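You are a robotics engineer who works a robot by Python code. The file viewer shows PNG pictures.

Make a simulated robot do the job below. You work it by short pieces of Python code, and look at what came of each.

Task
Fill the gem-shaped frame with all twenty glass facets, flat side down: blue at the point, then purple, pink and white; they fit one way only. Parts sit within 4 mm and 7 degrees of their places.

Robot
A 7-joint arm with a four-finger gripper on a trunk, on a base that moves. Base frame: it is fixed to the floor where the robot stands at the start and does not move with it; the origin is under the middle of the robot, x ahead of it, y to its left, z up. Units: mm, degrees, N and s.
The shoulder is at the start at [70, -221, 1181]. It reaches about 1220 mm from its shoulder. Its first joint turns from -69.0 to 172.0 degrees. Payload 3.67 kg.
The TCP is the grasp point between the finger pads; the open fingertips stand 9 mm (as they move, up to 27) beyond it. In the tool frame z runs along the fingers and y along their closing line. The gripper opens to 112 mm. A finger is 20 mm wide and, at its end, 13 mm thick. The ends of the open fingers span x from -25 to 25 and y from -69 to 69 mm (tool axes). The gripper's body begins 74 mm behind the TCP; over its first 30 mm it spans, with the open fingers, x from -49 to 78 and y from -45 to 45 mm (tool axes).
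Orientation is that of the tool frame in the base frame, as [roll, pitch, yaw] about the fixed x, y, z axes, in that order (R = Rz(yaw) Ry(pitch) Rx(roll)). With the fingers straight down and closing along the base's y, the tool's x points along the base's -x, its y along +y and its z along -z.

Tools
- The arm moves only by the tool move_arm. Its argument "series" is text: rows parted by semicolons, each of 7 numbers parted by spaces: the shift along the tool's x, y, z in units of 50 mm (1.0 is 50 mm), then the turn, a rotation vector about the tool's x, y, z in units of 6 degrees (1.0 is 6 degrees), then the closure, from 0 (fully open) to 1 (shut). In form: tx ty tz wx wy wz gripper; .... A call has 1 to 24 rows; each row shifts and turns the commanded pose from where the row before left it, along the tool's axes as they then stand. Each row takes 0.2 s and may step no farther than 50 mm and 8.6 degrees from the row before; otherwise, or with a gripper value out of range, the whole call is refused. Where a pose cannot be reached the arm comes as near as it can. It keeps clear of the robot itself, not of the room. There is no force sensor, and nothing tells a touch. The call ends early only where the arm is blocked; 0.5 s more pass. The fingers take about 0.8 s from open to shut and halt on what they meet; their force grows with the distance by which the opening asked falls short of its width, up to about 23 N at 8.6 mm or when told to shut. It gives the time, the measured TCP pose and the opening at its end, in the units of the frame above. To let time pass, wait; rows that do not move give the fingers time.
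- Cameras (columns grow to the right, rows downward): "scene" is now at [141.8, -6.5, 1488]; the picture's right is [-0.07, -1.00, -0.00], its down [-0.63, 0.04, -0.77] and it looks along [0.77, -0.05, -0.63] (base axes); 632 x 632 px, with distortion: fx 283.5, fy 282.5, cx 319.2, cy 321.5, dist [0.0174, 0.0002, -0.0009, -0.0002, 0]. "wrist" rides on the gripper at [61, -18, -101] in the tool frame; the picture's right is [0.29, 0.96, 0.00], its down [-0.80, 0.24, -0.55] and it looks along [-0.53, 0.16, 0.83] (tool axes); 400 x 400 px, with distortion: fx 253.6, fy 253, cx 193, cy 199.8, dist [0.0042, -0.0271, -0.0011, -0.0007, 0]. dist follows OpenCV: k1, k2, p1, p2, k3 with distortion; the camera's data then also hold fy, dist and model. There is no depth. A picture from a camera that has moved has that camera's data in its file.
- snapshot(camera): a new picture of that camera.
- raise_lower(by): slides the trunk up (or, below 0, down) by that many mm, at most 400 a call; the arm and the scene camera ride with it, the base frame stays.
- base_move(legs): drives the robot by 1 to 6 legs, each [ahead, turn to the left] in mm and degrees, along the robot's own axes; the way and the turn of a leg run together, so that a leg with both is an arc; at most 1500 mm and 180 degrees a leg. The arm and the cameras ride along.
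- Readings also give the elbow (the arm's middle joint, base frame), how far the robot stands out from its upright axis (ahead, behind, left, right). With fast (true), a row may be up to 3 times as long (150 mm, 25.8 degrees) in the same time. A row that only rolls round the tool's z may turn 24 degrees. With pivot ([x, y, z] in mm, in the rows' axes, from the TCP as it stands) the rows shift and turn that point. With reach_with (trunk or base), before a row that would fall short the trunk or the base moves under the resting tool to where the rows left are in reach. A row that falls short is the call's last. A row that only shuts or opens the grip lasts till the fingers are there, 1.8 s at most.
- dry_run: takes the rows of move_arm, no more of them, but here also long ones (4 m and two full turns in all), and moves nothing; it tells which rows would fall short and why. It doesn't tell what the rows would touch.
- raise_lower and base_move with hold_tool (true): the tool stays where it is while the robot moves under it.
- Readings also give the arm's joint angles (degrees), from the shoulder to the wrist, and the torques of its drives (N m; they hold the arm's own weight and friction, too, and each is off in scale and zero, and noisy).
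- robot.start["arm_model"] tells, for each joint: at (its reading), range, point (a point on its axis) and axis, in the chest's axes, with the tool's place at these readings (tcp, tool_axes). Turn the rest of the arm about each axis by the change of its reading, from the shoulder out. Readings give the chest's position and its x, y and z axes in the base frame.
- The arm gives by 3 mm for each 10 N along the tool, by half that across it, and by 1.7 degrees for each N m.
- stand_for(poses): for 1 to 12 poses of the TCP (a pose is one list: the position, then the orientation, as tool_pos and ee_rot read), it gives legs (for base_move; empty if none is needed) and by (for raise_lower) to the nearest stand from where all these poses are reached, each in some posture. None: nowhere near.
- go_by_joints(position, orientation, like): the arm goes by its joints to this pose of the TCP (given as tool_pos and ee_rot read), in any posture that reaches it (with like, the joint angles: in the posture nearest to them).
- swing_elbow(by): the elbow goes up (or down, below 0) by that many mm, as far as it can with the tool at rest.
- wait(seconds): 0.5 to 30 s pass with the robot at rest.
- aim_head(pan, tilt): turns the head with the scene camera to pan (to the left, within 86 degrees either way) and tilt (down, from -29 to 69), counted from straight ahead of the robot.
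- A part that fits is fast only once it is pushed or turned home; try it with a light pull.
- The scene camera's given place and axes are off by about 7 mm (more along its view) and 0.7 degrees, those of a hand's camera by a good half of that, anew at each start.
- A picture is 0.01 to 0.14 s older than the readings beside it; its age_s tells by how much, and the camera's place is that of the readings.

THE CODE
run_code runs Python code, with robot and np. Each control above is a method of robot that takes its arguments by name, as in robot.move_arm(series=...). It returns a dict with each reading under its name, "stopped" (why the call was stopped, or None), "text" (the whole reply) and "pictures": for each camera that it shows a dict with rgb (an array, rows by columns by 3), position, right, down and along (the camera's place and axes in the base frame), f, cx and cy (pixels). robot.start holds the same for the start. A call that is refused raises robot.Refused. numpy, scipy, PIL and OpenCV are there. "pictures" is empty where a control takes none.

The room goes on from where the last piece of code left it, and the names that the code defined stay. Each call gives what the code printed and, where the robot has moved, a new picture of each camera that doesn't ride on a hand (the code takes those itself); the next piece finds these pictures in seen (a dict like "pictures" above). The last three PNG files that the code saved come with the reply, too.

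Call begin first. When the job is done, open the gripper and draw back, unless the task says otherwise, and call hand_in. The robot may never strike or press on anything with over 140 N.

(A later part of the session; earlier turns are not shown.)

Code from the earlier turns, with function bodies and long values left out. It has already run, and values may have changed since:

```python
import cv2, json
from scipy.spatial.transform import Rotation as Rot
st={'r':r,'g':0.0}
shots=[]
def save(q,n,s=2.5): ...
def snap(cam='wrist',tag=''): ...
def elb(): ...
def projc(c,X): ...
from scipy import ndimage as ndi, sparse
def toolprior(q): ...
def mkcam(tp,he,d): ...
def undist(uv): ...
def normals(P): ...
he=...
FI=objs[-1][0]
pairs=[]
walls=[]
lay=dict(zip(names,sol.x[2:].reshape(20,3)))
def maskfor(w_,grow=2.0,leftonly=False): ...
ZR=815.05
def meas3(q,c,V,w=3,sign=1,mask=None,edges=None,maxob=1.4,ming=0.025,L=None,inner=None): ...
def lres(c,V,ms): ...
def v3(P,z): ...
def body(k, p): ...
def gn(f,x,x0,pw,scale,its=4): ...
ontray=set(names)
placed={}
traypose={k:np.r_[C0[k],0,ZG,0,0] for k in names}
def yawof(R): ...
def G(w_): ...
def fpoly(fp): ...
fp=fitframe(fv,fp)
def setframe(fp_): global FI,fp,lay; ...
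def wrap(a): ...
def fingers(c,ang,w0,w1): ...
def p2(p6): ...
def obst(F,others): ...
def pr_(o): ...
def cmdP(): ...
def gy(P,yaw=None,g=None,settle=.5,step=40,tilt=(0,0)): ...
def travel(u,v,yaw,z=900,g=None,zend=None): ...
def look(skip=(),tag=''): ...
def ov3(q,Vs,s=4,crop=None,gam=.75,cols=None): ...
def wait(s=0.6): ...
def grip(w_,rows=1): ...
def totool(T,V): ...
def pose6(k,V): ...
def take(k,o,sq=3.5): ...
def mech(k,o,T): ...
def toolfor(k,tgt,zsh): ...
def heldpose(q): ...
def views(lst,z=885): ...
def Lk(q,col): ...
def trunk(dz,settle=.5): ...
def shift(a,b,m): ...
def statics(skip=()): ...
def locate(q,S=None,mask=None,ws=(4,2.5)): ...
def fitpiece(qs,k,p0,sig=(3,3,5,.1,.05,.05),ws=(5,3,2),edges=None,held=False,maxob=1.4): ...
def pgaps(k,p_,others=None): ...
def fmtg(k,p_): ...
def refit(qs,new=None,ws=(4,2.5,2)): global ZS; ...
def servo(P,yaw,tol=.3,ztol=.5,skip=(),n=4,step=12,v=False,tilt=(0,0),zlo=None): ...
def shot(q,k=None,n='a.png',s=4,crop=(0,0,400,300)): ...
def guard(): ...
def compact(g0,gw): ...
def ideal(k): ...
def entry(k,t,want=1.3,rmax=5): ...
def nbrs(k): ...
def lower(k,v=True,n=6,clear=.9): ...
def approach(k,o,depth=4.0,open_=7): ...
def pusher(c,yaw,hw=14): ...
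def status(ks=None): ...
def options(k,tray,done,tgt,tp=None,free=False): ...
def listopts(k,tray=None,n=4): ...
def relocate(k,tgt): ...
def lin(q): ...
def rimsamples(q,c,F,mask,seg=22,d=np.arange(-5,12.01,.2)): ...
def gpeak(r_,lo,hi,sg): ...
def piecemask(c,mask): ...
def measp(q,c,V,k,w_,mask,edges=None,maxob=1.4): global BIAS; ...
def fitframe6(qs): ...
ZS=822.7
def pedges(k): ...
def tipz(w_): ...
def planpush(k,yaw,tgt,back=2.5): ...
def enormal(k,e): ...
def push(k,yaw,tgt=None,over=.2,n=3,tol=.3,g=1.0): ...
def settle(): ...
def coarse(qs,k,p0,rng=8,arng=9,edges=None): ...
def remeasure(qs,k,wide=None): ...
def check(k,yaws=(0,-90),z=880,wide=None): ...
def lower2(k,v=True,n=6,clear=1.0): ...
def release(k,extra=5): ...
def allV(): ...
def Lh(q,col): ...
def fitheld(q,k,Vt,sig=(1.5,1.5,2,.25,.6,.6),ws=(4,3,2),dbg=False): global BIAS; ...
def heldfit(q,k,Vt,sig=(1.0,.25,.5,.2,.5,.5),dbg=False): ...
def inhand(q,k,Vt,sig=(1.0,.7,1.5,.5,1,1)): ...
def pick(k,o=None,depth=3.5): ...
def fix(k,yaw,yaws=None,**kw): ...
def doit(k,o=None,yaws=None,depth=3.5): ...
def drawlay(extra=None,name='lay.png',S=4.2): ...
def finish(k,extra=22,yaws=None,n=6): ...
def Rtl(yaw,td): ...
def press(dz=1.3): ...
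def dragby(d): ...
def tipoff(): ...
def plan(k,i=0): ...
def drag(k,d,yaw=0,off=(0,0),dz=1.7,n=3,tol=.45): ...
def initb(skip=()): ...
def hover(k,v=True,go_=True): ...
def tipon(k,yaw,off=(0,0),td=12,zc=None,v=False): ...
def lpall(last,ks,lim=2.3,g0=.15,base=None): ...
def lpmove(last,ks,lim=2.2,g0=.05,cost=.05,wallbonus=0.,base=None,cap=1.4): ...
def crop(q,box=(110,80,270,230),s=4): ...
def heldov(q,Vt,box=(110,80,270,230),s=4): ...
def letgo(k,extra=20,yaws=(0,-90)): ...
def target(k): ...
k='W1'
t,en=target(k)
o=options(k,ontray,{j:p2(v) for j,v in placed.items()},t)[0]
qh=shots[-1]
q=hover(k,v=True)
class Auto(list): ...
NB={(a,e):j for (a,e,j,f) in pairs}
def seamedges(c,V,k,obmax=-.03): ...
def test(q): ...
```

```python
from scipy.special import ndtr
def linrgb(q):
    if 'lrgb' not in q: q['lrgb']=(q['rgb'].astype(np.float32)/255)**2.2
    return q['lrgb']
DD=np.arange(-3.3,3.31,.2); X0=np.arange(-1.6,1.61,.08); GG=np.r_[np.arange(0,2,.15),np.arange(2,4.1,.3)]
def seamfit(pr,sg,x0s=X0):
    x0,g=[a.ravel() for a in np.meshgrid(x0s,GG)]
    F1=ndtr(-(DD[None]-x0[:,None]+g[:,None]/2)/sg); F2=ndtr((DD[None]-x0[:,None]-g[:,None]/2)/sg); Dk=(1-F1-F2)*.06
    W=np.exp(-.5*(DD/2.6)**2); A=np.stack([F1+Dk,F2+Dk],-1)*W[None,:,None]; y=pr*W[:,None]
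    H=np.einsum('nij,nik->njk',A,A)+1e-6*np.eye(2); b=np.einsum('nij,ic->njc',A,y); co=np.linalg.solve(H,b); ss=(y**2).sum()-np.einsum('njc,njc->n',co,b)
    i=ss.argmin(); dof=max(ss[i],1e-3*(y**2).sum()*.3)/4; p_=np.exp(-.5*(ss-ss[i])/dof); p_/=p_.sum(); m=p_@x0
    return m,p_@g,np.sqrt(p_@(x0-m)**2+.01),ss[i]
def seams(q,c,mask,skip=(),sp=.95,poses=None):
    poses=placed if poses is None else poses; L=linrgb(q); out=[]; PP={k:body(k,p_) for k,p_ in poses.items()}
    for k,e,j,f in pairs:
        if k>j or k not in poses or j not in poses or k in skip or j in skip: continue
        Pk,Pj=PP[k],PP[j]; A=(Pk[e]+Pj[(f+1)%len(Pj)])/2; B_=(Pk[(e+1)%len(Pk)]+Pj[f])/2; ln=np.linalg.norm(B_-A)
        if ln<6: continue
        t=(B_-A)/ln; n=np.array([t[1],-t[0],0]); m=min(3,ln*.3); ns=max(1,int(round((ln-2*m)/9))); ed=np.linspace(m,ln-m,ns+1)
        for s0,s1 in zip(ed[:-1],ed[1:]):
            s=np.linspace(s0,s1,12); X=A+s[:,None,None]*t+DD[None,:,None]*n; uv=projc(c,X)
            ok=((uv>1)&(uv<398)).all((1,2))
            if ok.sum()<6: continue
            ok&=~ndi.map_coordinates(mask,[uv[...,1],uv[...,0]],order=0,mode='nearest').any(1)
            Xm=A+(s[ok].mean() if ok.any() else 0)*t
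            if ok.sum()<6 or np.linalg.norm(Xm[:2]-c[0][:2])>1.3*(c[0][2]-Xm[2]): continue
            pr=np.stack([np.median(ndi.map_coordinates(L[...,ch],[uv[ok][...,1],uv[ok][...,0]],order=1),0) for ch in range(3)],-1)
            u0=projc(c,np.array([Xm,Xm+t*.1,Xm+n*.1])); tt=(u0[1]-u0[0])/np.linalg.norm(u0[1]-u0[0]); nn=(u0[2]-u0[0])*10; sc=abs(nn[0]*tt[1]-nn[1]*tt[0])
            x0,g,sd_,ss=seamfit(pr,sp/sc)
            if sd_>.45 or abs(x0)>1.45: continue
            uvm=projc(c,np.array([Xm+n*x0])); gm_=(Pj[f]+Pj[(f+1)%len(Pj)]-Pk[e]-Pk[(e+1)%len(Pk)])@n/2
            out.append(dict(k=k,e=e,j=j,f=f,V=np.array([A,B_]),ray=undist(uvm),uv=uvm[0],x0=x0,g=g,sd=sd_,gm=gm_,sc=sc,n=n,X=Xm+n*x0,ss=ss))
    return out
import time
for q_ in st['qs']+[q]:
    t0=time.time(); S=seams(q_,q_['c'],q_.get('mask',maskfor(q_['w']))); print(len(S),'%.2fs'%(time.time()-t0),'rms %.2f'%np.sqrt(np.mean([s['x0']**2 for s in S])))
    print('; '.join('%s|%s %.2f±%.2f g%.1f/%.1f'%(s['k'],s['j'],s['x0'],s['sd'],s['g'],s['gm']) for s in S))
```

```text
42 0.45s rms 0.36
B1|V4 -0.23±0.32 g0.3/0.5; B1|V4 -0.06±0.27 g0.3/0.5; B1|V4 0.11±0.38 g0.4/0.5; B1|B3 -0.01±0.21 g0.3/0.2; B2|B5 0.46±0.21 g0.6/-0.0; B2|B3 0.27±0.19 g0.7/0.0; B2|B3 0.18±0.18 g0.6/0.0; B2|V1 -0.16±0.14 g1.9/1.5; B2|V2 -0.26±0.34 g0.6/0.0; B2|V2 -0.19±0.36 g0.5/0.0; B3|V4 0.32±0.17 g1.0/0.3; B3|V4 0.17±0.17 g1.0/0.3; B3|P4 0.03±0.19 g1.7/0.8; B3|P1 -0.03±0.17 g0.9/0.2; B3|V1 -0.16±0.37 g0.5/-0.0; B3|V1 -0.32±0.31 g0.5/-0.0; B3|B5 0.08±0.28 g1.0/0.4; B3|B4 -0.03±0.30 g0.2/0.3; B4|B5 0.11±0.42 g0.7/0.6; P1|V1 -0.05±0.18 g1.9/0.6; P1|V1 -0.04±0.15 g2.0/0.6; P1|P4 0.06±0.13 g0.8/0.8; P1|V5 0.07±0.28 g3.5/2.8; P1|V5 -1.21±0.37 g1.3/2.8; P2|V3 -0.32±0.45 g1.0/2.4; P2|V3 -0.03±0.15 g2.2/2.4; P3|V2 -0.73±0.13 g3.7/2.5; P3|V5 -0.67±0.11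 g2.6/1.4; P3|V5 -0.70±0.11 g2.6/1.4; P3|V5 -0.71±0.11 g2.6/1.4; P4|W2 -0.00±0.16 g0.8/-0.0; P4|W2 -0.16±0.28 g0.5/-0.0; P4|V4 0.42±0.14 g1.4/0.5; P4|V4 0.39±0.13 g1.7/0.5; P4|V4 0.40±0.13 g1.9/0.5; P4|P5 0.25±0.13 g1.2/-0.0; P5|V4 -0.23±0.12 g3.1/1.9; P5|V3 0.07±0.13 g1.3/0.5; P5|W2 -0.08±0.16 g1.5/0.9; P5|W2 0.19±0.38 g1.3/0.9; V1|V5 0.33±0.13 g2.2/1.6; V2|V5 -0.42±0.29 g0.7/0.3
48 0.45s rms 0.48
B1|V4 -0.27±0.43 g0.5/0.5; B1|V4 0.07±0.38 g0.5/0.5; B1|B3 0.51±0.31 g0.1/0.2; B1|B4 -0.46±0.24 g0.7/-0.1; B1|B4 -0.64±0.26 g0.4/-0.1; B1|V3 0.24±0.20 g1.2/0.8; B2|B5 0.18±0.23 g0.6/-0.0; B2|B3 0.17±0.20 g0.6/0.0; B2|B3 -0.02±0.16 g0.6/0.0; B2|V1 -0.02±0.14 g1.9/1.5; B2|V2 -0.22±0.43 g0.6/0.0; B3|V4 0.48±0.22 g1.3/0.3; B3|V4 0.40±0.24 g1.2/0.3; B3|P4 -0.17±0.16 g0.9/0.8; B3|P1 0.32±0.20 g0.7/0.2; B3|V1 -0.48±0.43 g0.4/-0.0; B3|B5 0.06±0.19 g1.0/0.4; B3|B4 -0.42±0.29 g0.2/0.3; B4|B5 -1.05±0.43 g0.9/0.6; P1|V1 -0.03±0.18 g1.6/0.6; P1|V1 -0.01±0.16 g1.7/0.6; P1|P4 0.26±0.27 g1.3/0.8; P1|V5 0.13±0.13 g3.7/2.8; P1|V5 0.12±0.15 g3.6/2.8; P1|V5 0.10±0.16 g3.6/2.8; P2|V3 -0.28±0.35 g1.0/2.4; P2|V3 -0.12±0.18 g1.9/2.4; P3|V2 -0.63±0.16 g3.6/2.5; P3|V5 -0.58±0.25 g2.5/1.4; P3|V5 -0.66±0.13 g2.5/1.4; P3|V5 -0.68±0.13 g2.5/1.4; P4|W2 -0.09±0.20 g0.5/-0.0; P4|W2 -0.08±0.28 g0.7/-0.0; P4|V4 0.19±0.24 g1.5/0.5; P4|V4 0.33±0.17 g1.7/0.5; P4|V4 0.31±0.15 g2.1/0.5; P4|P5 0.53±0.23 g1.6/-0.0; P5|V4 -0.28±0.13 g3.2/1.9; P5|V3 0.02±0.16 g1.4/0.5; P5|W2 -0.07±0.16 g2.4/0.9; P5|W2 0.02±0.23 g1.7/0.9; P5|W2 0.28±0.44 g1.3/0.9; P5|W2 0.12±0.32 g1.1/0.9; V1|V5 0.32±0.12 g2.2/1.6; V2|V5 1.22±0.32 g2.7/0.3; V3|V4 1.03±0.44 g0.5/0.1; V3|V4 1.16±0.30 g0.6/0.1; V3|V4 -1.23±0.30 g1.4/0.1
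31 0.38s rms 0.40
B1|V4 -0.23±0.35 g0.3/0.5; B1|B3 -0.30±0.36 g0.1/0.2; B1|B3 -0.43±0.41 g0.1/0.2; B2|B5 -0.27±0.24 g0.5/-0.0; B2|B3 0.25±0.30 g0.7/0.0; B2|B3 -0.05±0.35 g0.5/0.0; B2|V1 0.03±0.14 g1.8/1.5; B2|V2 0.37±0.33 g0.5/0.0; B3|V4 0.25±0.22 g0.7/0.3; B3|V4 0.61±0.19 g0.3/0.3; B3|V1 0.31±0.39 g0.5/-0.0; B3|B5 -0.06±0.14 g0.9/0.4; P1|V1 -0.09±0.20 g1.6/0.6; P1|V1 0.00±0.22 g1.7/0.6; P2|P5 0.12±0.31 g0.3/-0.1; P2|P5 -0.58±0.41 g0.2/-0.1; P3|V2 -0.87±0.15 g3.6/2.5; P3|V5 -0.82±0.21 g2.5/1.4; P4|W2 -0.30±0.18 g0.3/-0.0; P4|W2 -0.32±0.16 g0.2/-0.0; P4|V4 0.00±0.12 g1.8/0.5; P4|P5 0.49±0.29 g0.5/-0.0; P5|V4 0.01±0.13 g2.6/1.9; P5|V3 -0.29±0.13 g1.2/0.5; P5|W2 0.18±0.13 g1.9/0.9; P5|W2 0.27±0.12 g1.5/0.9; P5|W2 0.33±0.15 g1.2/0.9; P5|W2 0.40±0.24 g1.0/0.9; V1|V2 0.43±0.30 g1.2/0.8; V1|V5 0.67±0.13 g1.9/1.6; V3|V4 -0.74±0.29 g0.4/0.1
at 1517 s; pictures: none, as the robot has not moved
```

```python
GB=[.55]
def hitz(c,ray,z):
    d=ray@c[1].T; return c[0]+d*((z-c[0][2])/d[:,2])[:,None]
def seamres(c,S,PP,z,gaps=False,gb=0):
    if not S: return np.zeros(0)
    X=hitz(c,np.concatenate([s['ray'] for s in S]),z)[:,:2]
    a=np.array([PP[s['k']][s['e'],:2] for s in S]); b=np.array([PP[s['k']][(s['e']+1)%len(PP[s['k']]),:2] for s in S])
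    a2=np.array([PP[s['j']][s['f'],:2] for s in S]); b2=np.array([PP[s['j']][(s['f']+1)%len(PP[s['j']]),:2] for s in S])
    def dist(a,b): t=(b-a)/np.linalg.norm(b-a,axis=1)[:,None]; return (X-a)[:,0]*t[:,1]-(X-a)[:,1]*t[:,0]
    d1,d2=dist(a,b),dist(a2,b2); sd_=np.array([np.hypot(s['sd'],.15) for s in S]); r=(d1-d2)/2/sd_
    if gaps: r=np.r_[r,(d1+d2+gb-np.array([s['g'] for s in S]))/(sd_*1.5+.25)]
    return r*.4   # gn works with sigma 0.5 px
def wallms(q,c,V,k,mk,w_=2.5):
    if k[0]=='W' or k not in placed: return []
    nn=normals(V[:,:2]); ob=((c[0][:2]-(V[:,:2]+np.roll(V[:,:2],-1,0))/2)*nn).sum(1)/(c[0][2]-V[:,2])
    return meas3(q,c,V,w_,1,mk,[e for e in range(len(V)) if NB.get((k,e))=='w' and ob[e]<-.15],L=Lk(q,k[0]))
def refit(qs,new=None,ws=(4,2.5),sp=.4,v=True):
    global ZS
    ks=list(placed); n=len(qs); tps=[toolprior(q) for q in qs]; o_=8+3*len(ks)
    x0=np.r_[fp,ZS,0,0,0,np.concatenate([placed[k][:3] for k in ks]),GB[0],np.zeros(6*n)]; x=x0.copy()
    pw=np.r_[1/.3,1/.3,1/.1,1/.08,np.array([1/1.5,1/3,1/3])*(1 if new else 100),np.concatenate([[1/3,1/3,1/5] if k==new else [1/sp,1/sp,1/(sp*1.7)] for k in ks]),1/.1,np.tile([1/.45]*3+[1/.04]*3,n)]
    def P6(x,i): return np.r_[x[7+3*i:10+3*i],x[3],0,0]+(np.r_[0,0,0,x[4:7]] if ks[i]==new else 0)
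    TV={k:body(k,traypose[k]) for k in ontray}; cache={}
    def bd(k,p_):
        key=(k,p_.tobytes())
        if key not in cache: cache[key]=body(k,p_)
        return cache[key]
    for w_ in ws:
        M=[];SS=[];WM=[]
        for i,q in enumerate(qs):
            c=mkcam(tps[i],he,x[o_+6*i:o_+6*i+6]); mk=q['mask'] if q.get('heldmask') else maskfor(q['w'])
            m={'F':measp(q,c,v3(fpoly(x[:3]),ZR),'F',w_,mk)}; wm={}
            for j,k in enumerate(ks): V=body(k,P6(x,j)); m[k]=measp(q,c,V,k,w_ if k==new else min(w_,2.5),mk,pedges(k)); wm[k]=wallms(q,c,V,k,mk)
            for k in TV: m[k]=measp(q,c,TV[k],k,w_,mk)
            M.append({k:v_ for k,v_ in m.items() if v_}); WM.append({k:v_ for k,v_ in wm.items() if v_}); SS.append(seams(q,c,mk,poses={k:P6(x,j) for j,k in enumerate(ks)}))
        def f(x):
            Vs={'F':v3(fpoly(x[:3]),ZR),**TV,**{k:bd(k,P6(x,j)) for j,k in enumerate(ks)}}; r=[]
            for i,m in enumerate(M):
                c=mkcam(tps[i],he,x[o_+6*i:o_+6*i+6]); r+=[lres(c,Vs[k],ms)*(.3 if k=='F' else .7) for k,ms in m.items()]
                r+=[lres(c,Vs[k],ms)*.15 for k,ms in WM[i].items()]+[seamres(c,SS[i],Vs,x[3],True,x[o_-1])]
            return np.concatenate(r)
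        x,r,sd_=gn(f,x,x0,pw,.2*w_,2)
    for i,q in enumerate(qs): q['c']=mkcam(tps[i],he,x[o_+6*i:o_+6*i+6]); q['d']=x[o_+6*i:o_+6*i+6]
    mv={k:(x-x0)[7+3*j:10+3*j].round(2).tolist() for j,k in enumerate(ks) if abs((x-x0)[7+3*j:9+3*j]).max()>.3 or k==new}
    print('refit n',len(r),'mad %.2f'%np.median(abs(r)),'frame',(x-x0)[:3].round(2),'ZS %.2f'%x[3],'gb %.2f'%x[o_-1],'new z/tilt',x[4:7].round(2),sd_[4:7].round(2),'moved',mv)
    setframe(x[:3]); ZS=x[3]; GB[0]=x[o_-1]; st['sd']={k:sd_[7+3*j:10+3*j].round(2) for j,k in enumerate(ks)}
    for j,k in enumerate(ks): placed[k]=np.r_[x[7+3*j:10+3*j],ZS,0,0]
    if new: print(new,'off nominal',(placed[new][:2]-lay[new][:2]).round(2),'%.2f deg'%wrap(placed[new][2]-np.degrees(lay[new][2])),fmtg(new,p2(placed[new])))
    return x[4:7]
def locate(q,S=None,mask=None,ws=(4,2.5)):
    S=statics() if S is None else S; mask=maskfor(q['w']) if mask is None else mask
    tp=toolprior(q); d=np.zeros(6); pw=np.array([1/.5]*3+[1/.04]*3); PP={k:V for V,sg,ed,k in S if k in placed}; poses={k:placed[k] for k in PP}; SM=[]
    for w_ in ws:
        c=mkcam(tp,he,d); M=[(V,measp(q,c,V,k,w_,mask,ed),k) for V,sg,ed,k in S]; M=[m for m in M if m[1]]
        SM=seams(q,c,mask,poses=poses) if (tp[0][1]<-540 and not SM) else SM
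        if not M and not SM: sd_=np.ones(6); r=np.zeros(0); break
        def f(x):
            c=mkcam(tp,he,x); return np.concatenate([lres(c,V,ms)*(.25 if k=='F' else .7) for V,ms,k in M]+[seamres(c,SM,PP,ZS)])
        d,r,sd_=gn(f,d,np.zeros(6),pw,0.2*w_,3)
    q['T']=(tp[0]+d[:3],Rot.from_rotvec(np.radians(d[3:])).as_matrix()@tp[1]); q['c']=mkcam(tp,he,d); q['fit']=(len(r),float(np.median(abs(r)).round(2)) if len(r) else 0,sd_[:3].round(2))
    q['np']={k:sum(len(m[1]) for m in ms) for V,ms,k in M}; q['np']['seams']=len(SM); q['d']=d
    return q['T']
bak=({k:v.copy() for k,v in placed.items()},np.array(fp).copy(),ZS)
hv=shots[-3:]
for s in hv: s['heldmask']=True
t0=time.time(); refit(st['qs']+hv[::2],None,sp=.7); refit(st['qs']+hv[::2],None,sp=.5); print(time.time()-t0)
status(); print([s['d'][:3].round(2) for s in st['qs']+hv[::2]])
```

```text
refit n 1049 mad 0.06 frame [-0.03  0.17  0.01] ZS 822.67 gb 0.50 new z/tilt [0. 0. 0.] [0.02 0.03 0.03] moved {'B4': [0.31, -0.18, -0.06], 'B5': [-0.15, -0.54, -0.29], 'V1': [-0.14, 0.46, -0.06], 'V2': [0.24, 0.3, 0.03], 'V4': [-0.52, -0.42, 0.02], 'V3': [0.23, -0.38, -0.01], 'V5': [-0.08, 0.58, 0.15], 'P3': [0.53, 0.95, -0.07], 'P2': [-0.45, 0.12, 0.36]}
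refit n 1048 mad 0.06 frame [0.02 0.12 0.01] ZS 822.67 gb 0.46 new z/tilt [0. 0. 0.] [0.02 0.03 0.03] moved {}
8.802587509155273
B4 [-0.38 -0.6 ] -0.0 ideal [-0.12 -0.59] B1:-0.23/-0.35 B3:-0.08/-0.18 B5:0.33/-0.02 w0:0.51/0.64 w1:-0.22/-0.24
B5 [-0.99 -1.35] -0.5 ideal [-0.56 -1.06] B2:0.23/0.43 B4:-0.02/0.33 B3:0.35/0.28 w0:0.92/0.50
B1 [-1.17  0.18] -0.2 ideal [-0.7  -0.05] V4:-0.06/-0.21 B3:0.03/-0.26 B4:-0.35/-0.23 V3:1.08/1.32 w1:-0.12/-0.39
B3 [-1.41 -0.99] -0.9 ideal [-0.68 -0.85] V4:0.36/0.64 P4:0.43/0.99 P1:0.49/0.60 V1:0.59/0.35 B2:0.12/0.24 B5:0.28/0.35 B4:-0.18/-0.08 B1:-0.26/0.03
B2 [-1.47 -1.5 ] -0.2 ideal [-0.76 -0.98] B5:0.43/0.23 B3:0.24/0.12 V1:1.13/0.97 V2:0.58/0.51 w0:0.56/0.47
V1 [-1.26 -1.61] -1.0 ideal [-0.28 -1.21] V2:0.75/0.72 B2:0.97/1.13 B3:0.35/0.59 P1:1.01/0.95 V5:1.71/1.80
V2 [-1.8  -1.62] -0.2 ideal [-0.81 -0.85] B2:0.51/0.58 V1:0.72/0.75 V5:-0.11/-0.06 P3:3.30/3.24 w0:0.41/0.41
V4 [-2.36 -0.9 ] -0.4 ideal [-1.55 -1.08] B3:0.64/0.36 B1:-0.21/-0.06 V3:-0.06/0.34 P5:2.47/2.60 P4:0.55/1.90
V3 [-0.99 -0.14] 0.0 ideal [-0.31 -0.67] B1:1.32/1.08 P2:1.15/1.75 P5:0.61/0.64 V4:0.34/-0.06 w1:-0.43/-0.48
V5 [-2.71 -0.19] -0.1 ideal [-1.42  0.49] P3:1.87/2.06 V2:-0.06/-0.11 V1:1.80/1.71 P1:3.60/3.04
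P3 [-0.08  0.29] 0.0 ideal [1.3  1.36] V2:3.24/3.30 V5:2.06/1.87 w4:0.23/0.32 w0:-0.03/0.04
P2 [-0.47 -0.55] 1.1 ideal [ 0.47 -1.4 ] P5:-0.01/-0.35 V3:1.75/1.15 w1:-0.66/-0.26 w2:-0.05/0.62
P5 [-0.66 -1.47] 0.7 ideal [ 0.32 -1.93] V4:2.60/2.47 V3:0.64/0.61 P2:-0.35/-0.01 W2:0.50/1.54 P4:0.40/0.63 w2:-0.26/-0.28
P4 [-1.68 -1.74] 2.2 ideal [-0.57 -1.74] W2:-0.04/-0.12 P1:1.00/0.43 B3:0.99/0.43 V4:1.90/0.55 P5:0.63/0.40
P1 [-1.08 -2.01] -1.1 ideal [ 0.2  -1.68] V1:0.95/1.01 B3:0.60/0.49 P4:0.43/1.00 V5:3.04/3.60
W2 [-1.28 -0.17] 2.1 ideal [-0.09 -0.49] P4:-0.12/-0.04 P5:1.54/0.50 w3:0.91/2.13 w2:0.56/0.90
[array([0.41, 0.18, 0.39]), array([-0.38, -0.42, -0.15]), array([ 0.38, -0.32, -0.03]), array([-0.53,  0.07,  0.17])]
at 1517 s; pictures: none, as the robot has not moved
```

```python
k='W1'; en=entry(k,lay[k]+[-.8,-.5,0]); print((en-lay[k]).round(2),fmtg(k,en)); en=en+[.2,0,0]; st['fen']={k:en}
q=hover(k,v=True,go_=False); print(q['d'].round(2))
save(ov3(q,allV()+[body(k,heldpose(q))],3,(0,0,400,300)),'b.png',1)
```

```text
[-0.8 -1.5  0. ] P3:1.12/1.17 V5:2.47/2.59 P1:1.25/1.13 w4:1.88/1.97 w3:1.11/1.15
target [-0.6 -1.5] P3:1.28/1.34 V5:2.66/2.79 P1:1.41/1.29 w4:1.75/1.83 w3:0.91/0.95 | entry [-0.6 -1.5] P3:1.28/1.34 V5:2.66/2.79 P1:1.41/1.29 w4:1.75/1.83 w3:0.91/0.95
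bias [2.82 0.51 2.17]
   servo [ 736.1 -628.2  862.1] [-0.92  0.16  0.13] 0.37 n 44 mad 0.20 [0.11 0.15 0.23]
   servo [ 736.1 -628.2  862.1] [ 0.17 -0.17  0.26] -0.17 n 60 mad 0.13 [0.09 0.15 0.23]
slip [ 0.56 -0.07  0.36 -0.42  0.74  1.44] 60 {'F': 4, 'V5': 4, 'P3': 18, 'P4': 1, 'W2': 1, 'seams': 32} w 30.7
[-0.03 -0.81 -0.07 -0.   -0.    0.01]
at 1522 s; pictures: scene, b.png
```

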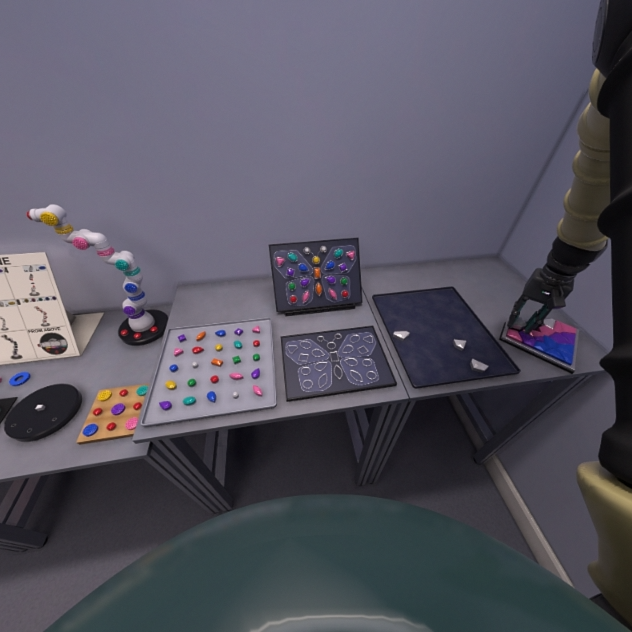

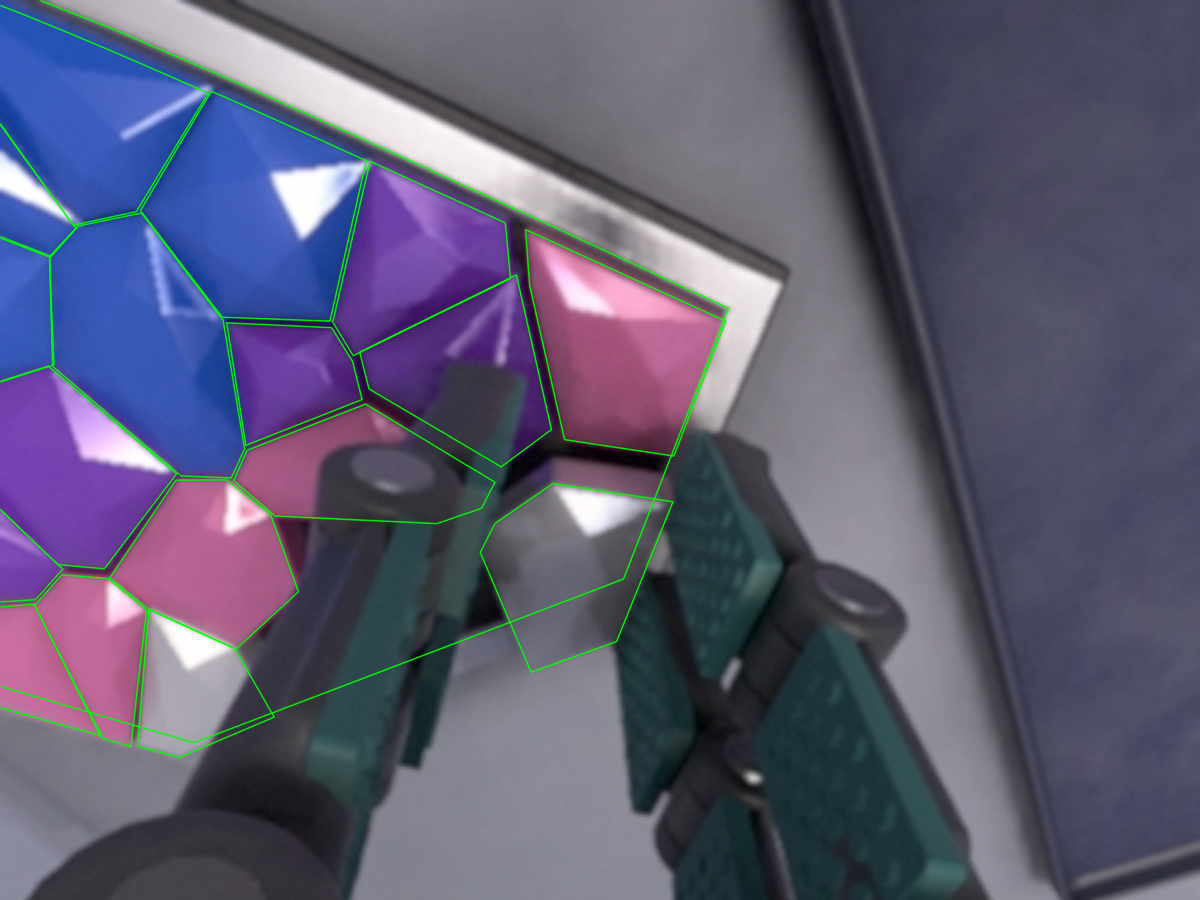

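```python
q0=shots[-1]; q,ok=lower2(k,n=5); print(ok)
save(np.hstack([heldov(q0,st['held'][1],(110,90,270,240)),heldov(q,st['held'][1],(110,90,270,240))]),'a.png',1)
```

```text
obstacle 14 drop 7.8
   servo [ 736.1 -628.2  858.4] [-0.38  0.2   0.04] -0.16 n 37 mad 0.21 [0.12 0.15 0.22]
in mouth [-0.23  0.25 -0.24] slip [ 0.57 -0.    0.3  -0.35  0.82  0.92] P3:1.00/0.93 V5:2.60/2.65 P1:1.51/1.35 w4:1.53/1.81 w3:0.96/1.12
True
at 1524 s; pictures: scene, a.png
```

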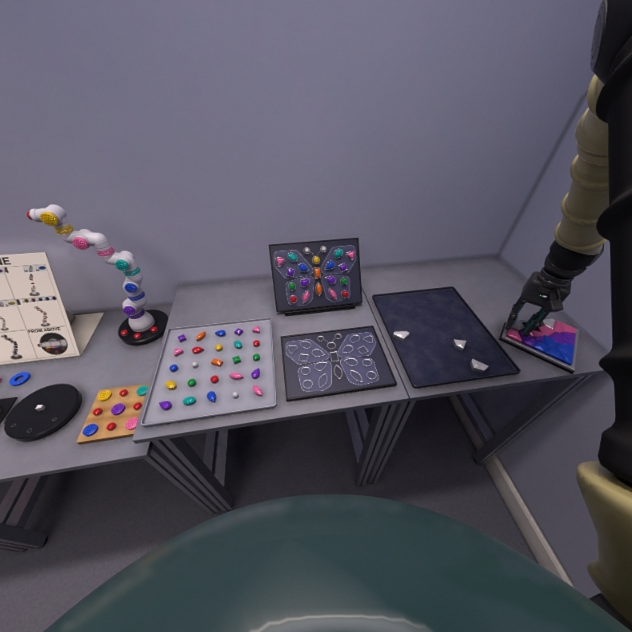

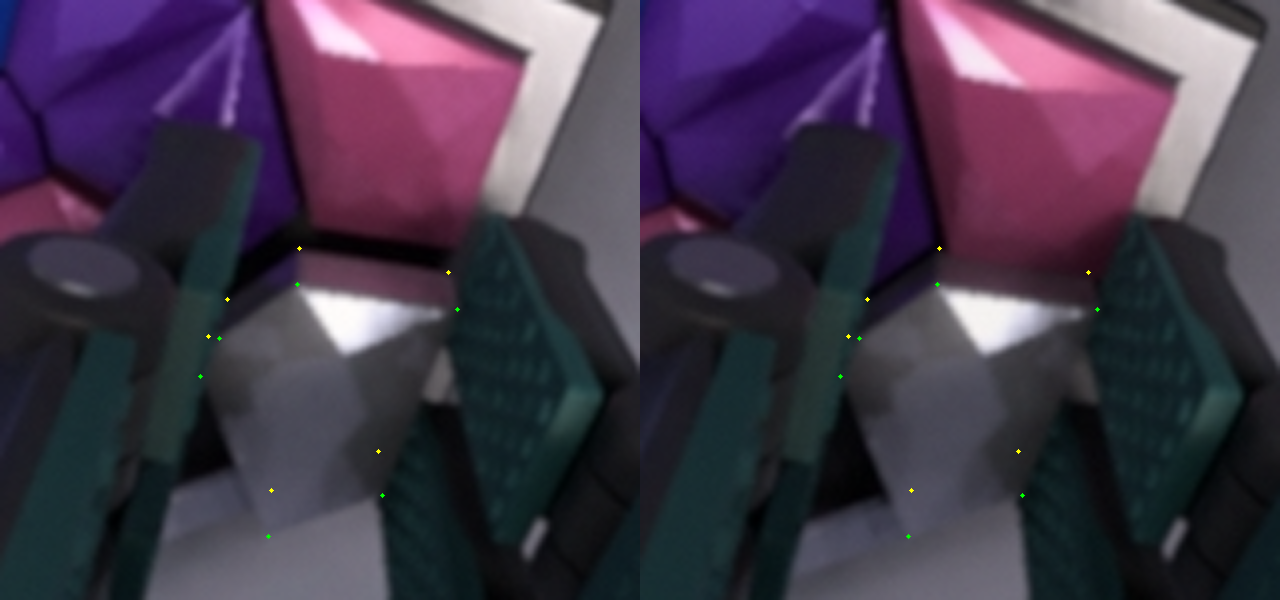

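```python
letgo(k,yaws=(-90,0))
```

```text
tool at opening [ 0.15 -0.31  0.6 ]
!! pose error [-3.7 -0.9 -2.6 -0.4  0.2  0. ]
   W1 moved [-0.17  0.61 -0.43] 44
refit n 595 mad 0.07 frame [-0.1   0.   -0.01] ZS 822.65 gb 0.46 new z/tilt [-0.22  0.32  0.6 ] [0.76 2.65 1.83] moved {'W1': [1.14, -0.09, -0.07]}
W1 off nominal [ 0.32 -0.65] -0.15 deg P3:1.36/1.50 V5:3.43/3.59 P1:2.51/2.42 w4:0.53/0.53 w3:0.06/0.05
W1 [ 0.32 -0.65] -0.1 ideal [1.89 0.06] P3:1.36/1.50 V5:3.43/3.59 P1:2.51/2.42 w4:0.53/0.53 w3:0.06/0.05
P3 [0.13 0.31] 0.1 ideal [1.51 1.38] V2:3.14/3.20 V5:2.21/1.98 W1:1.50/1.36 w4:0.06/0.18 w0:0.07/0.18
V5 [-2.39 -0.33] -0.1 ideal [-1.09  0.35] W1:3.59/3.43 P3:1.98/2.21 V2:-0.06/-0.08 V1:1.74/1.66 P1:3.33/2.82
P1 [-0.93 -1.98] -1.0 ideal [ 0.36 -1.65] V1:0.96/0.98 B3:0.40/0.33 P4:0.28/0.81 W1:2.42/2.51 V5:2.82/3.33
[(4, -99)]
at 1535 s; pictures: scene, b.png, a.png
```

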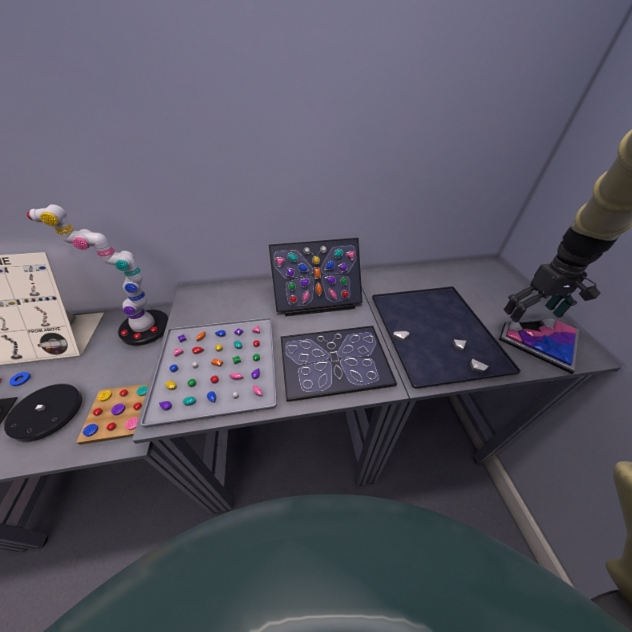

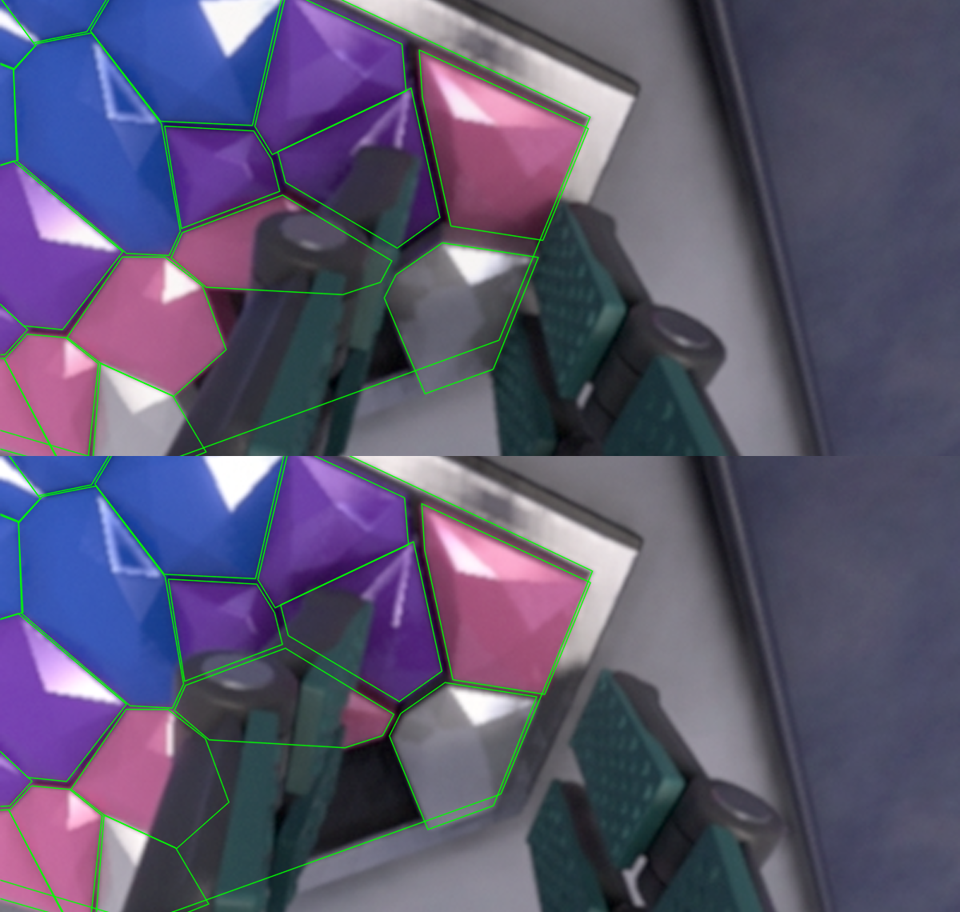

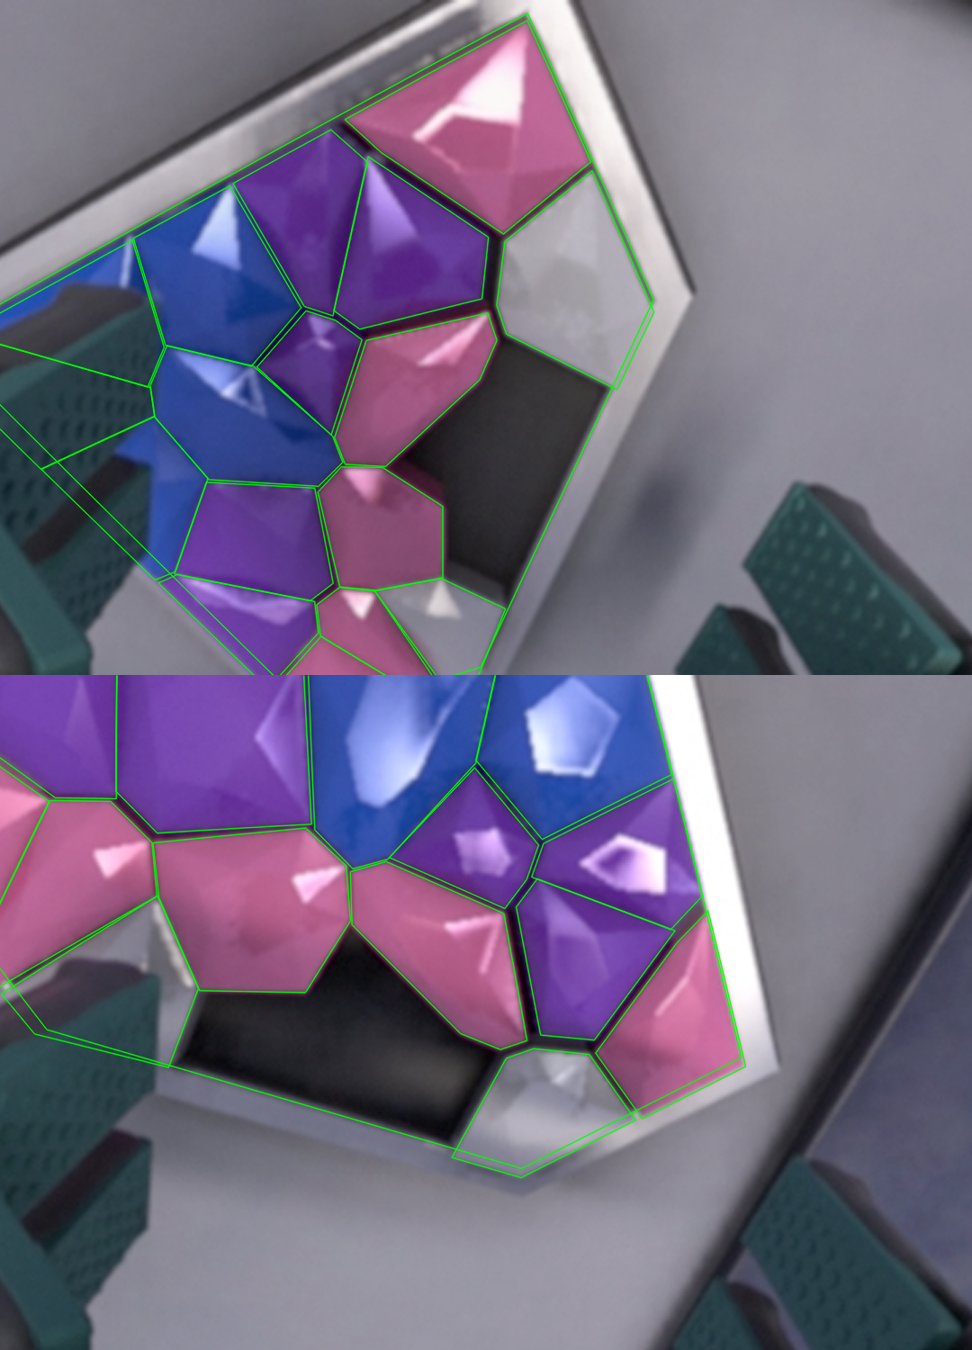

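```python
def withp(**kw):
    b={k:v.copy() for k,v in placed.items()}
    for k,d in kw.items():
        b[k]=np.r_[lay[k][:2]+d[:2],np.degrees(lay[k][2])+(d[2] if len(d)>2 else (placed[k][2]-np.degrees(lay[k][2]) if k in placed else 0)),ZS,0,0]
    return b
for name,b in (('now',withp()),('P1 back',withp(P1=[-1.4,.6])),('P1,W1',withp(P1=[-1.4,.6],W1=[-.2,.3]))):
    print(name)
    for last in ('W3','W4','W5'): print('  ',last,lpall(last,['W3','W4','W5'],base=b))
b=withp(P1=[-1.4,.6],W1=[-.2,.3],W5=[-.3,-1.6,0]); print(lpmove('W3',['W5'],base=b,cap=3))
print(fmtg('P1',p2(b['P1'])),'|',fmtg('W1',p2(b['W1'])))
for w in ('W5','W3','W4'): listopts(w)
```

```text
now
   W3 (np.float64(0.7139921512494825), {'W3': [-0.57, -0.54, 0.05], 'W4': [-0.4, -1.16, 1.5], 'W5': [0.19, -0.59, -0.14]})
   W4 (np.float64(0.8878468940353142), {'W3': [0.25, -0.27, -0.44], 'W4': [0.25, -0.43, -0.25], 'W5': [0.19, -0.59, -0.14]})
   W5 (np.float64(0.6789964078483012), {'W3': [-1.07, 0.12, 0.05], 'W4': [-0.21, 0.02, 0.16], 'W5': [-0.32, 0.1, -0.14]})
P1 back
   W3 (np.float64(0.7688624287974131), {'W3': [-1.21, -0.49, 0.05], 'W4': [-0.71, -1.66, 1.5], 'W5': [0.19, -0.59, -0.14]})
   W4 (np.float64(1.5620617715341243), {'W3': [0.25, -0.27, -0.44], 'W4': [-0.74, -0.21, -0.25], 'W5': [0.19, -0.59, -0.14]})
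   W5 (np.float64(0.7304619817152027), {'W3': [-1.77, 0.24, 0.05], 'W4': [-1.51, 1.02, 0.24], 'W5': [-0.37, 0.17, -0.14]})
P1,W1
   W3 (np.float64(1.1293452499915748), {'W3': [-0.85, -0.1, -0.07], 'W4': [-0.19, -1.55, 0.11], 'W5': [0.19, -0.59, -0.14]})
   W4 (np.float64(1.6770136009073153), {'W3': [0.28, 0.58, -0.44], 'W4': [-0.45, 0.08, -0.25], 'W5': [0.19, -0.59, -0.14]})
   W5 (np.float64(1.0956663352359135), {'W3': [-1.69, 1.08, 0.05], 'W4': [-0.78, 0.96, 0.24], 'W5': [-0.72, 0.65, -0.14]})
(np.float64(1.27), {'W5': [-0.0, -0.0]}, array([-0.97, -0.78, -0.82]))
V1:0.25/0.26 B3:1.30/1.24 P4:2.90/3.42 W1:1.27/1.36 V5:0.35/0.86 | P3:0.39/0.53 V5:3.10/3.26 P1:2.66/2.56 w4:0.18/0.19 w3:0.61/0.60
   W5 e 3 pad w 26.9 m 10.3 pm 4.0 span 39.2 off 0.4 cl 20.0 tin -13.8 h 14.0 y0 45.8 y1 88.8 sc 9.7
   W5 e 3 pad w 26.9 m 10.3 pm 4.0 span 39.2 off 0.4 cl 20.0 tin -13.8 h 14.0 y0 -134.2 y1 -91.2 sc 9.6
   W5 e 2 pad w 37.8 m 9.0 pm 9.0 span 19.6 off 8.4 cl 17.4 tin -18.0 h 14.0 y0 -59.9 y1 -16.8 sc 8.8
   W5 e 0 gap w 32.1 m 9.3 pm 5.0 span 19.7 off -1.9 cl 20.0 tin -8.7 h 14.0 y0 -13.9 y1 29.2 sc 8.2
   W3 e 3 pad w 27.2 m 14.0 pm 4.0 span 33.7 off -7.0 cl 20.0 tin -10.6 h 14.0 y0 85.3 y1 -53.4 sc 9.2
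   W3 e 3 gap w 23.0 m 16.6 pm 5.0 span 33.7 off 1.4 cl 20.0 tin -2.0 h 14.0 y0 85.3 y1 -53.4 sc 8.7
   W3 e 3 pad w 27.2 m 14.0 pm 4.0 span 33.7 off -7.0 cl 20.0 tin -10.6 h 14.0 y0 -94.7 y1 126.6 sc 8.5
   W3 e 3 gap w 23.0 m 16.6 pm 5.0 span 33.7 off 1.4 cl 20.0 tin -2.0 h 14.0 y0 -94.7 y1 126.6 sc 8.0
   W4 e 1 pad w 29.2 m 14.3 pm 4.0 span 32.8 off 5.2 cl 11.9 tin 61.3 h 14.0 y0 138.4 y1 -53.7 sc 9.8
   W4 e 2 pad w 29.5 m 14.4 pm 4.0 span 32.5 off -5.4 cl 16.0 tin 63.6 h 14.0 y0 74.5 y1 -117.6 sc 9.5
   W4 e 2 pad w 29.5 m 14.4 pm 4.0 span 32.5 off -5.4 cl 16.0 tin 63.6 h 14.0 y0 -105.5 y1 62.4 sc 9.5
   W4 e 1 pad w 29.2 m 14.3 pm 4.0 span 32.8 off 5.2 cl 11.9 tin 61.3 h 14.0 y0 -41.6 y1 126.3 sc 9.4
at 1535 s; pictures: none, as the robot has not moved
```

```python
def drag(k,d,yaw=0,off=(0,0),dz=1.7,n=3,tol=.45,first=.1):
    d=np.array(d,float); tipon(k,yaw,off); D=st['dr']; q=press(dz); a=ov3(q,allV(),3,(60,40,360,200)); e=(q['T'][0]-D['P'])[2]
    if e<-dz+.7: 
        gy(cmdP()-[0,0,1.0],D['yaw']+st['by'],tilt=D['tl'],step=2); q=look((k,)); D['T0']=q['T'][0].copy(); print('pressed more',(q['T'][0]-D['P']).round(2))
    rem=d.copy(); p0=placed[k].copy()
    for i in range(n):
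        L=np.linalg.norm(rem); gy(cmdP()+np.r_[rem/L*max(L+first,.8),0],D['yaw']+st['by'],tilt=D['tl'],step=1.2); q=look((k,)); m=(q['T'][0]-D['T0'])[:2]; rem=d-m; print(k,'tool moved',m.round(2),'want',d.round(2))
        if np.linalg.norm(rem)<tol*1.5 or rem@d<=.35*np.linalg.norm(d): break
    D['x']=p0+np.r_[m,0,0,0,0]; tipoff(); st['dq']=np.vstack([a,ov3(q,allV(),3,(60,40,360,200))]); return st['dq']
def survey(vs=((725,-650,0),(725,-700,-90),(700,-660,-45)),z=882,sp=.6):
    qs=[]
    for u,v,y in vs: travel(u,v,y,z=z,g=0.0 if v>-720 else G(66)); qs.append(snap(tag='view'))
    st['qs']=qs; refit(qs,None,sp=sp); refit(qs,None,sp=.4); 
    save(np.vstack([ov3(q,[v3(FI,ZR)]+[body(j,p_) for j,p_ in placed.items()],3,(0,0,400,250)) for q in qs[:2]]),'a.png',.85)
    print('; '.join('%s (%.1f,%.1f) %.1f°'%(j,*(placed[j][:2]-lay[j][:2]),wrap(placed[j][2]-np.degrees(lay[j][2]))) for j in placed))
a=drag('V5',(1.4,.6),yaw=-20); b=drag('P1',(-.3,2.2),yaw=-25)
save(np.hstack([a,b]),'b.png',1)
```

```text
!! pose error [-4.9 -0.7 -2.4  0.1 -0.2  0.1]
pressed [ 0.56  0.56 -0.13] (55, 0.14, array([0.15, 0.16, 0.26]))
V5 tool moved [1.47 0.58] want [1.4 0.6]
!! pose error [-4.7  0.1 -5.  -0.2  0.1  0. ]
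!! pose error [-3.1 -0.5 -3.3  0.1  0.   0. ]
!! pose error [-4.3  1.  -2.5  0.1  0.   0. ]
!! pose error [-4.2  0.9 -2.4  0.1  0.   0. ]
pressed [-0.05  0.31 -0.23] (71, 0.16, array([0.12, 0.07, 0.19]))
P1 tool moved [0.12 1.49] want [-0.3  2.2]
P1 tool moved [-0.29  3.28] want [-0.3  2.2]
at 1556 s; pictures: scene, b.png
```

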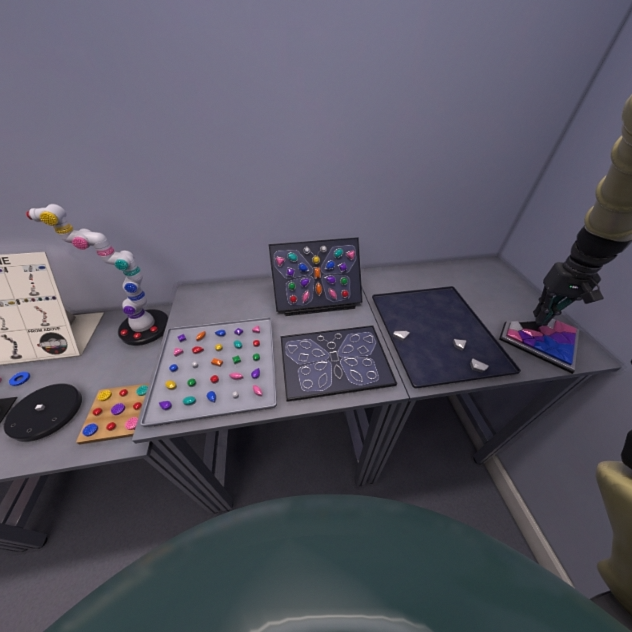

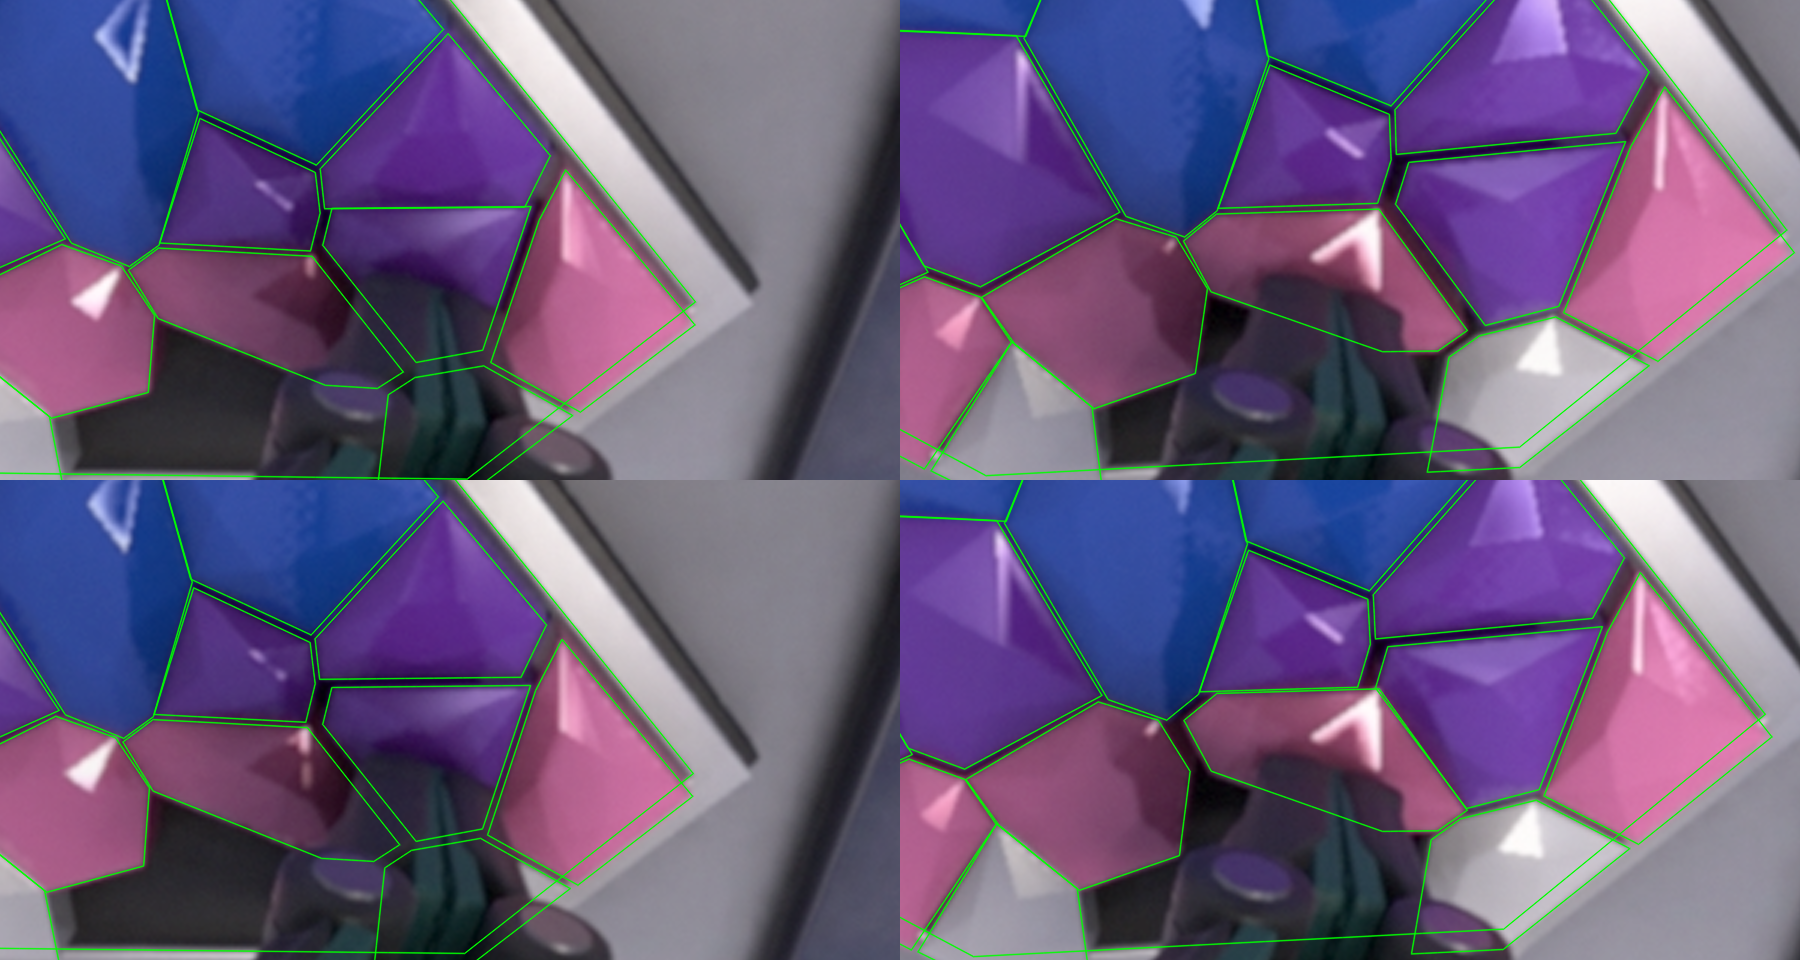

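```python
a=drag('W1',(-.35,.95),yaw=-20); b=drag('W2',(1.0,-.35),yaw=-20,off=(0,2))
save(np.hstack([a,b]),'b.png',1); survey(); status(['W1','W2','P1','P4','V5'])
```

```text
!! pose error [-3.7 -0.1 -2.6 -0.  -0.1  0.1]
!! pose error [-5.5  0.5 -2.8 -0.1  0.3  0.1]
!! pose error [-4.6  1.1 -1.9  0.   0.3  0.1]
!! pose error [-4.8 -1.3 -1.3 -0.1  0.3  0.1]
pressed [ 1.01  0.14 -0.17] (128, 0.15, array([0.08, 0.1 , 0.19]))
W1 tool moved [-0.47  0.7 ] want [-0.35  0.95]
!! pose error [-4.3  0.6 -3.1 -0.2  0.2  0.1]
!! pose error [-3.3  1.9 -3.6 -0.1  0.1  0.2]
!! pose error [-4.4  0.1 -2.3 -0.1  0.1  0.4]
!! pose error [-4.3  1.6 -2.8  0.   0.3  0.1]
pressed [ 0.02  0.31 -0.17] (157, 0.09, array([0.1 , 0.11, 0.21]))
!! pose error [-5.3  1.7 -2.8  0.   0.3  0.1]
W2 tool moved [ 0.11 -0.33] want [ 1.   -0.35]
W2 tool moved [ 1.45 -0.58] want [ 1.   -0.35]
!! pose error [-5.  -0.1 -2.2 -0.1  0.1  0.2]
refit n 951 mad 0.04 frame [ 0.11 -0.   -0.01] ZS 822.64 gb 0.51 new z/tilt [0. 0. 0.] [0.02 0.03 0.03] moved {'V2': [-0.39, -0.01, -0.22], 'P5': [-0.09, -0.69, 0.13], 'P1': [0.25, -0.33, -0.0], 'W2': [0.01, 0.59, -0.56]}
refit n 947 mad 0.04 frame [ 0.02 -0.   -0.01] ZS 822.62 gb 0.52 new z/tilt [0. 0. 0.] [0.02 0.03 0.03] moved {}
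B4 (-0.2,-0.3) -0.0°; B5 (-0.9,-1.1) -0.6°; B1 (-1.1,0.2) -0.1°; B3 (-1.3,-1.1) -0.9°; B2 (-1.5,-1.7) -0.3°; V1 (-1.2,-1.9) -1.2°; V2 (-2.0,-1.6) -0.4°; V4 (-2.3,-1.1) -0.0°; V3 (-0.8,-0.2) 0.4°; V5 (-0.9,0.5) 0.3°; P3 (-0.0,-0.0) -0.3°; P2 (-0.5,-0.6) 0.6°; P5 (-0.7,-1.8) 0.9°; P4 (-1.9,-1.3) 2.8°; P1 (-1.1,0.9) -1.0°; W2 (0.1,-0.2) 1.8°; W1 (-0.3,-0.1) 0.1°
W1 [-0.29 -0.1 ] 0.1 ideal [1.29 0.61] P3:0.58/0.47 V5:1.31/1.50 P1:0.77/0.65 w4:0.48/0.64 w3:0.60/0.68
W2 [ 0.09 -0.19] 1.8 ideal [ 1.28 -0.52] P4:0.89/1.32 P5:2.63/1.99 w3:-0.36/0.67 w2:-0.27/0.01
P1 [-1.11  0.94] -1.0 ideal [0.18 1.27] V1:0.62/0.56 B3:2.05/1.92 P4:2.79/3.46 W1:0.65/0.77 V5:0.06/0.76
P4 [-1.94 -1.33] 2.8 ideal [-0.83 -1.33] W2:1.32/0.89 P1:3.46/2.79 B3:0.43/-0.23 V4:1.91/0.43 P5:1.43/1.11
V5 [-0.92  0.47] 0.3 ideal [0.37 1.14] W1:1.50/1.31 P3:0.72/0.54 V2:2.13/1.73 V1:3.27/3.12 P1:0.76/0.06
at 1590 s; pictures: scene, b.png, a.png
```

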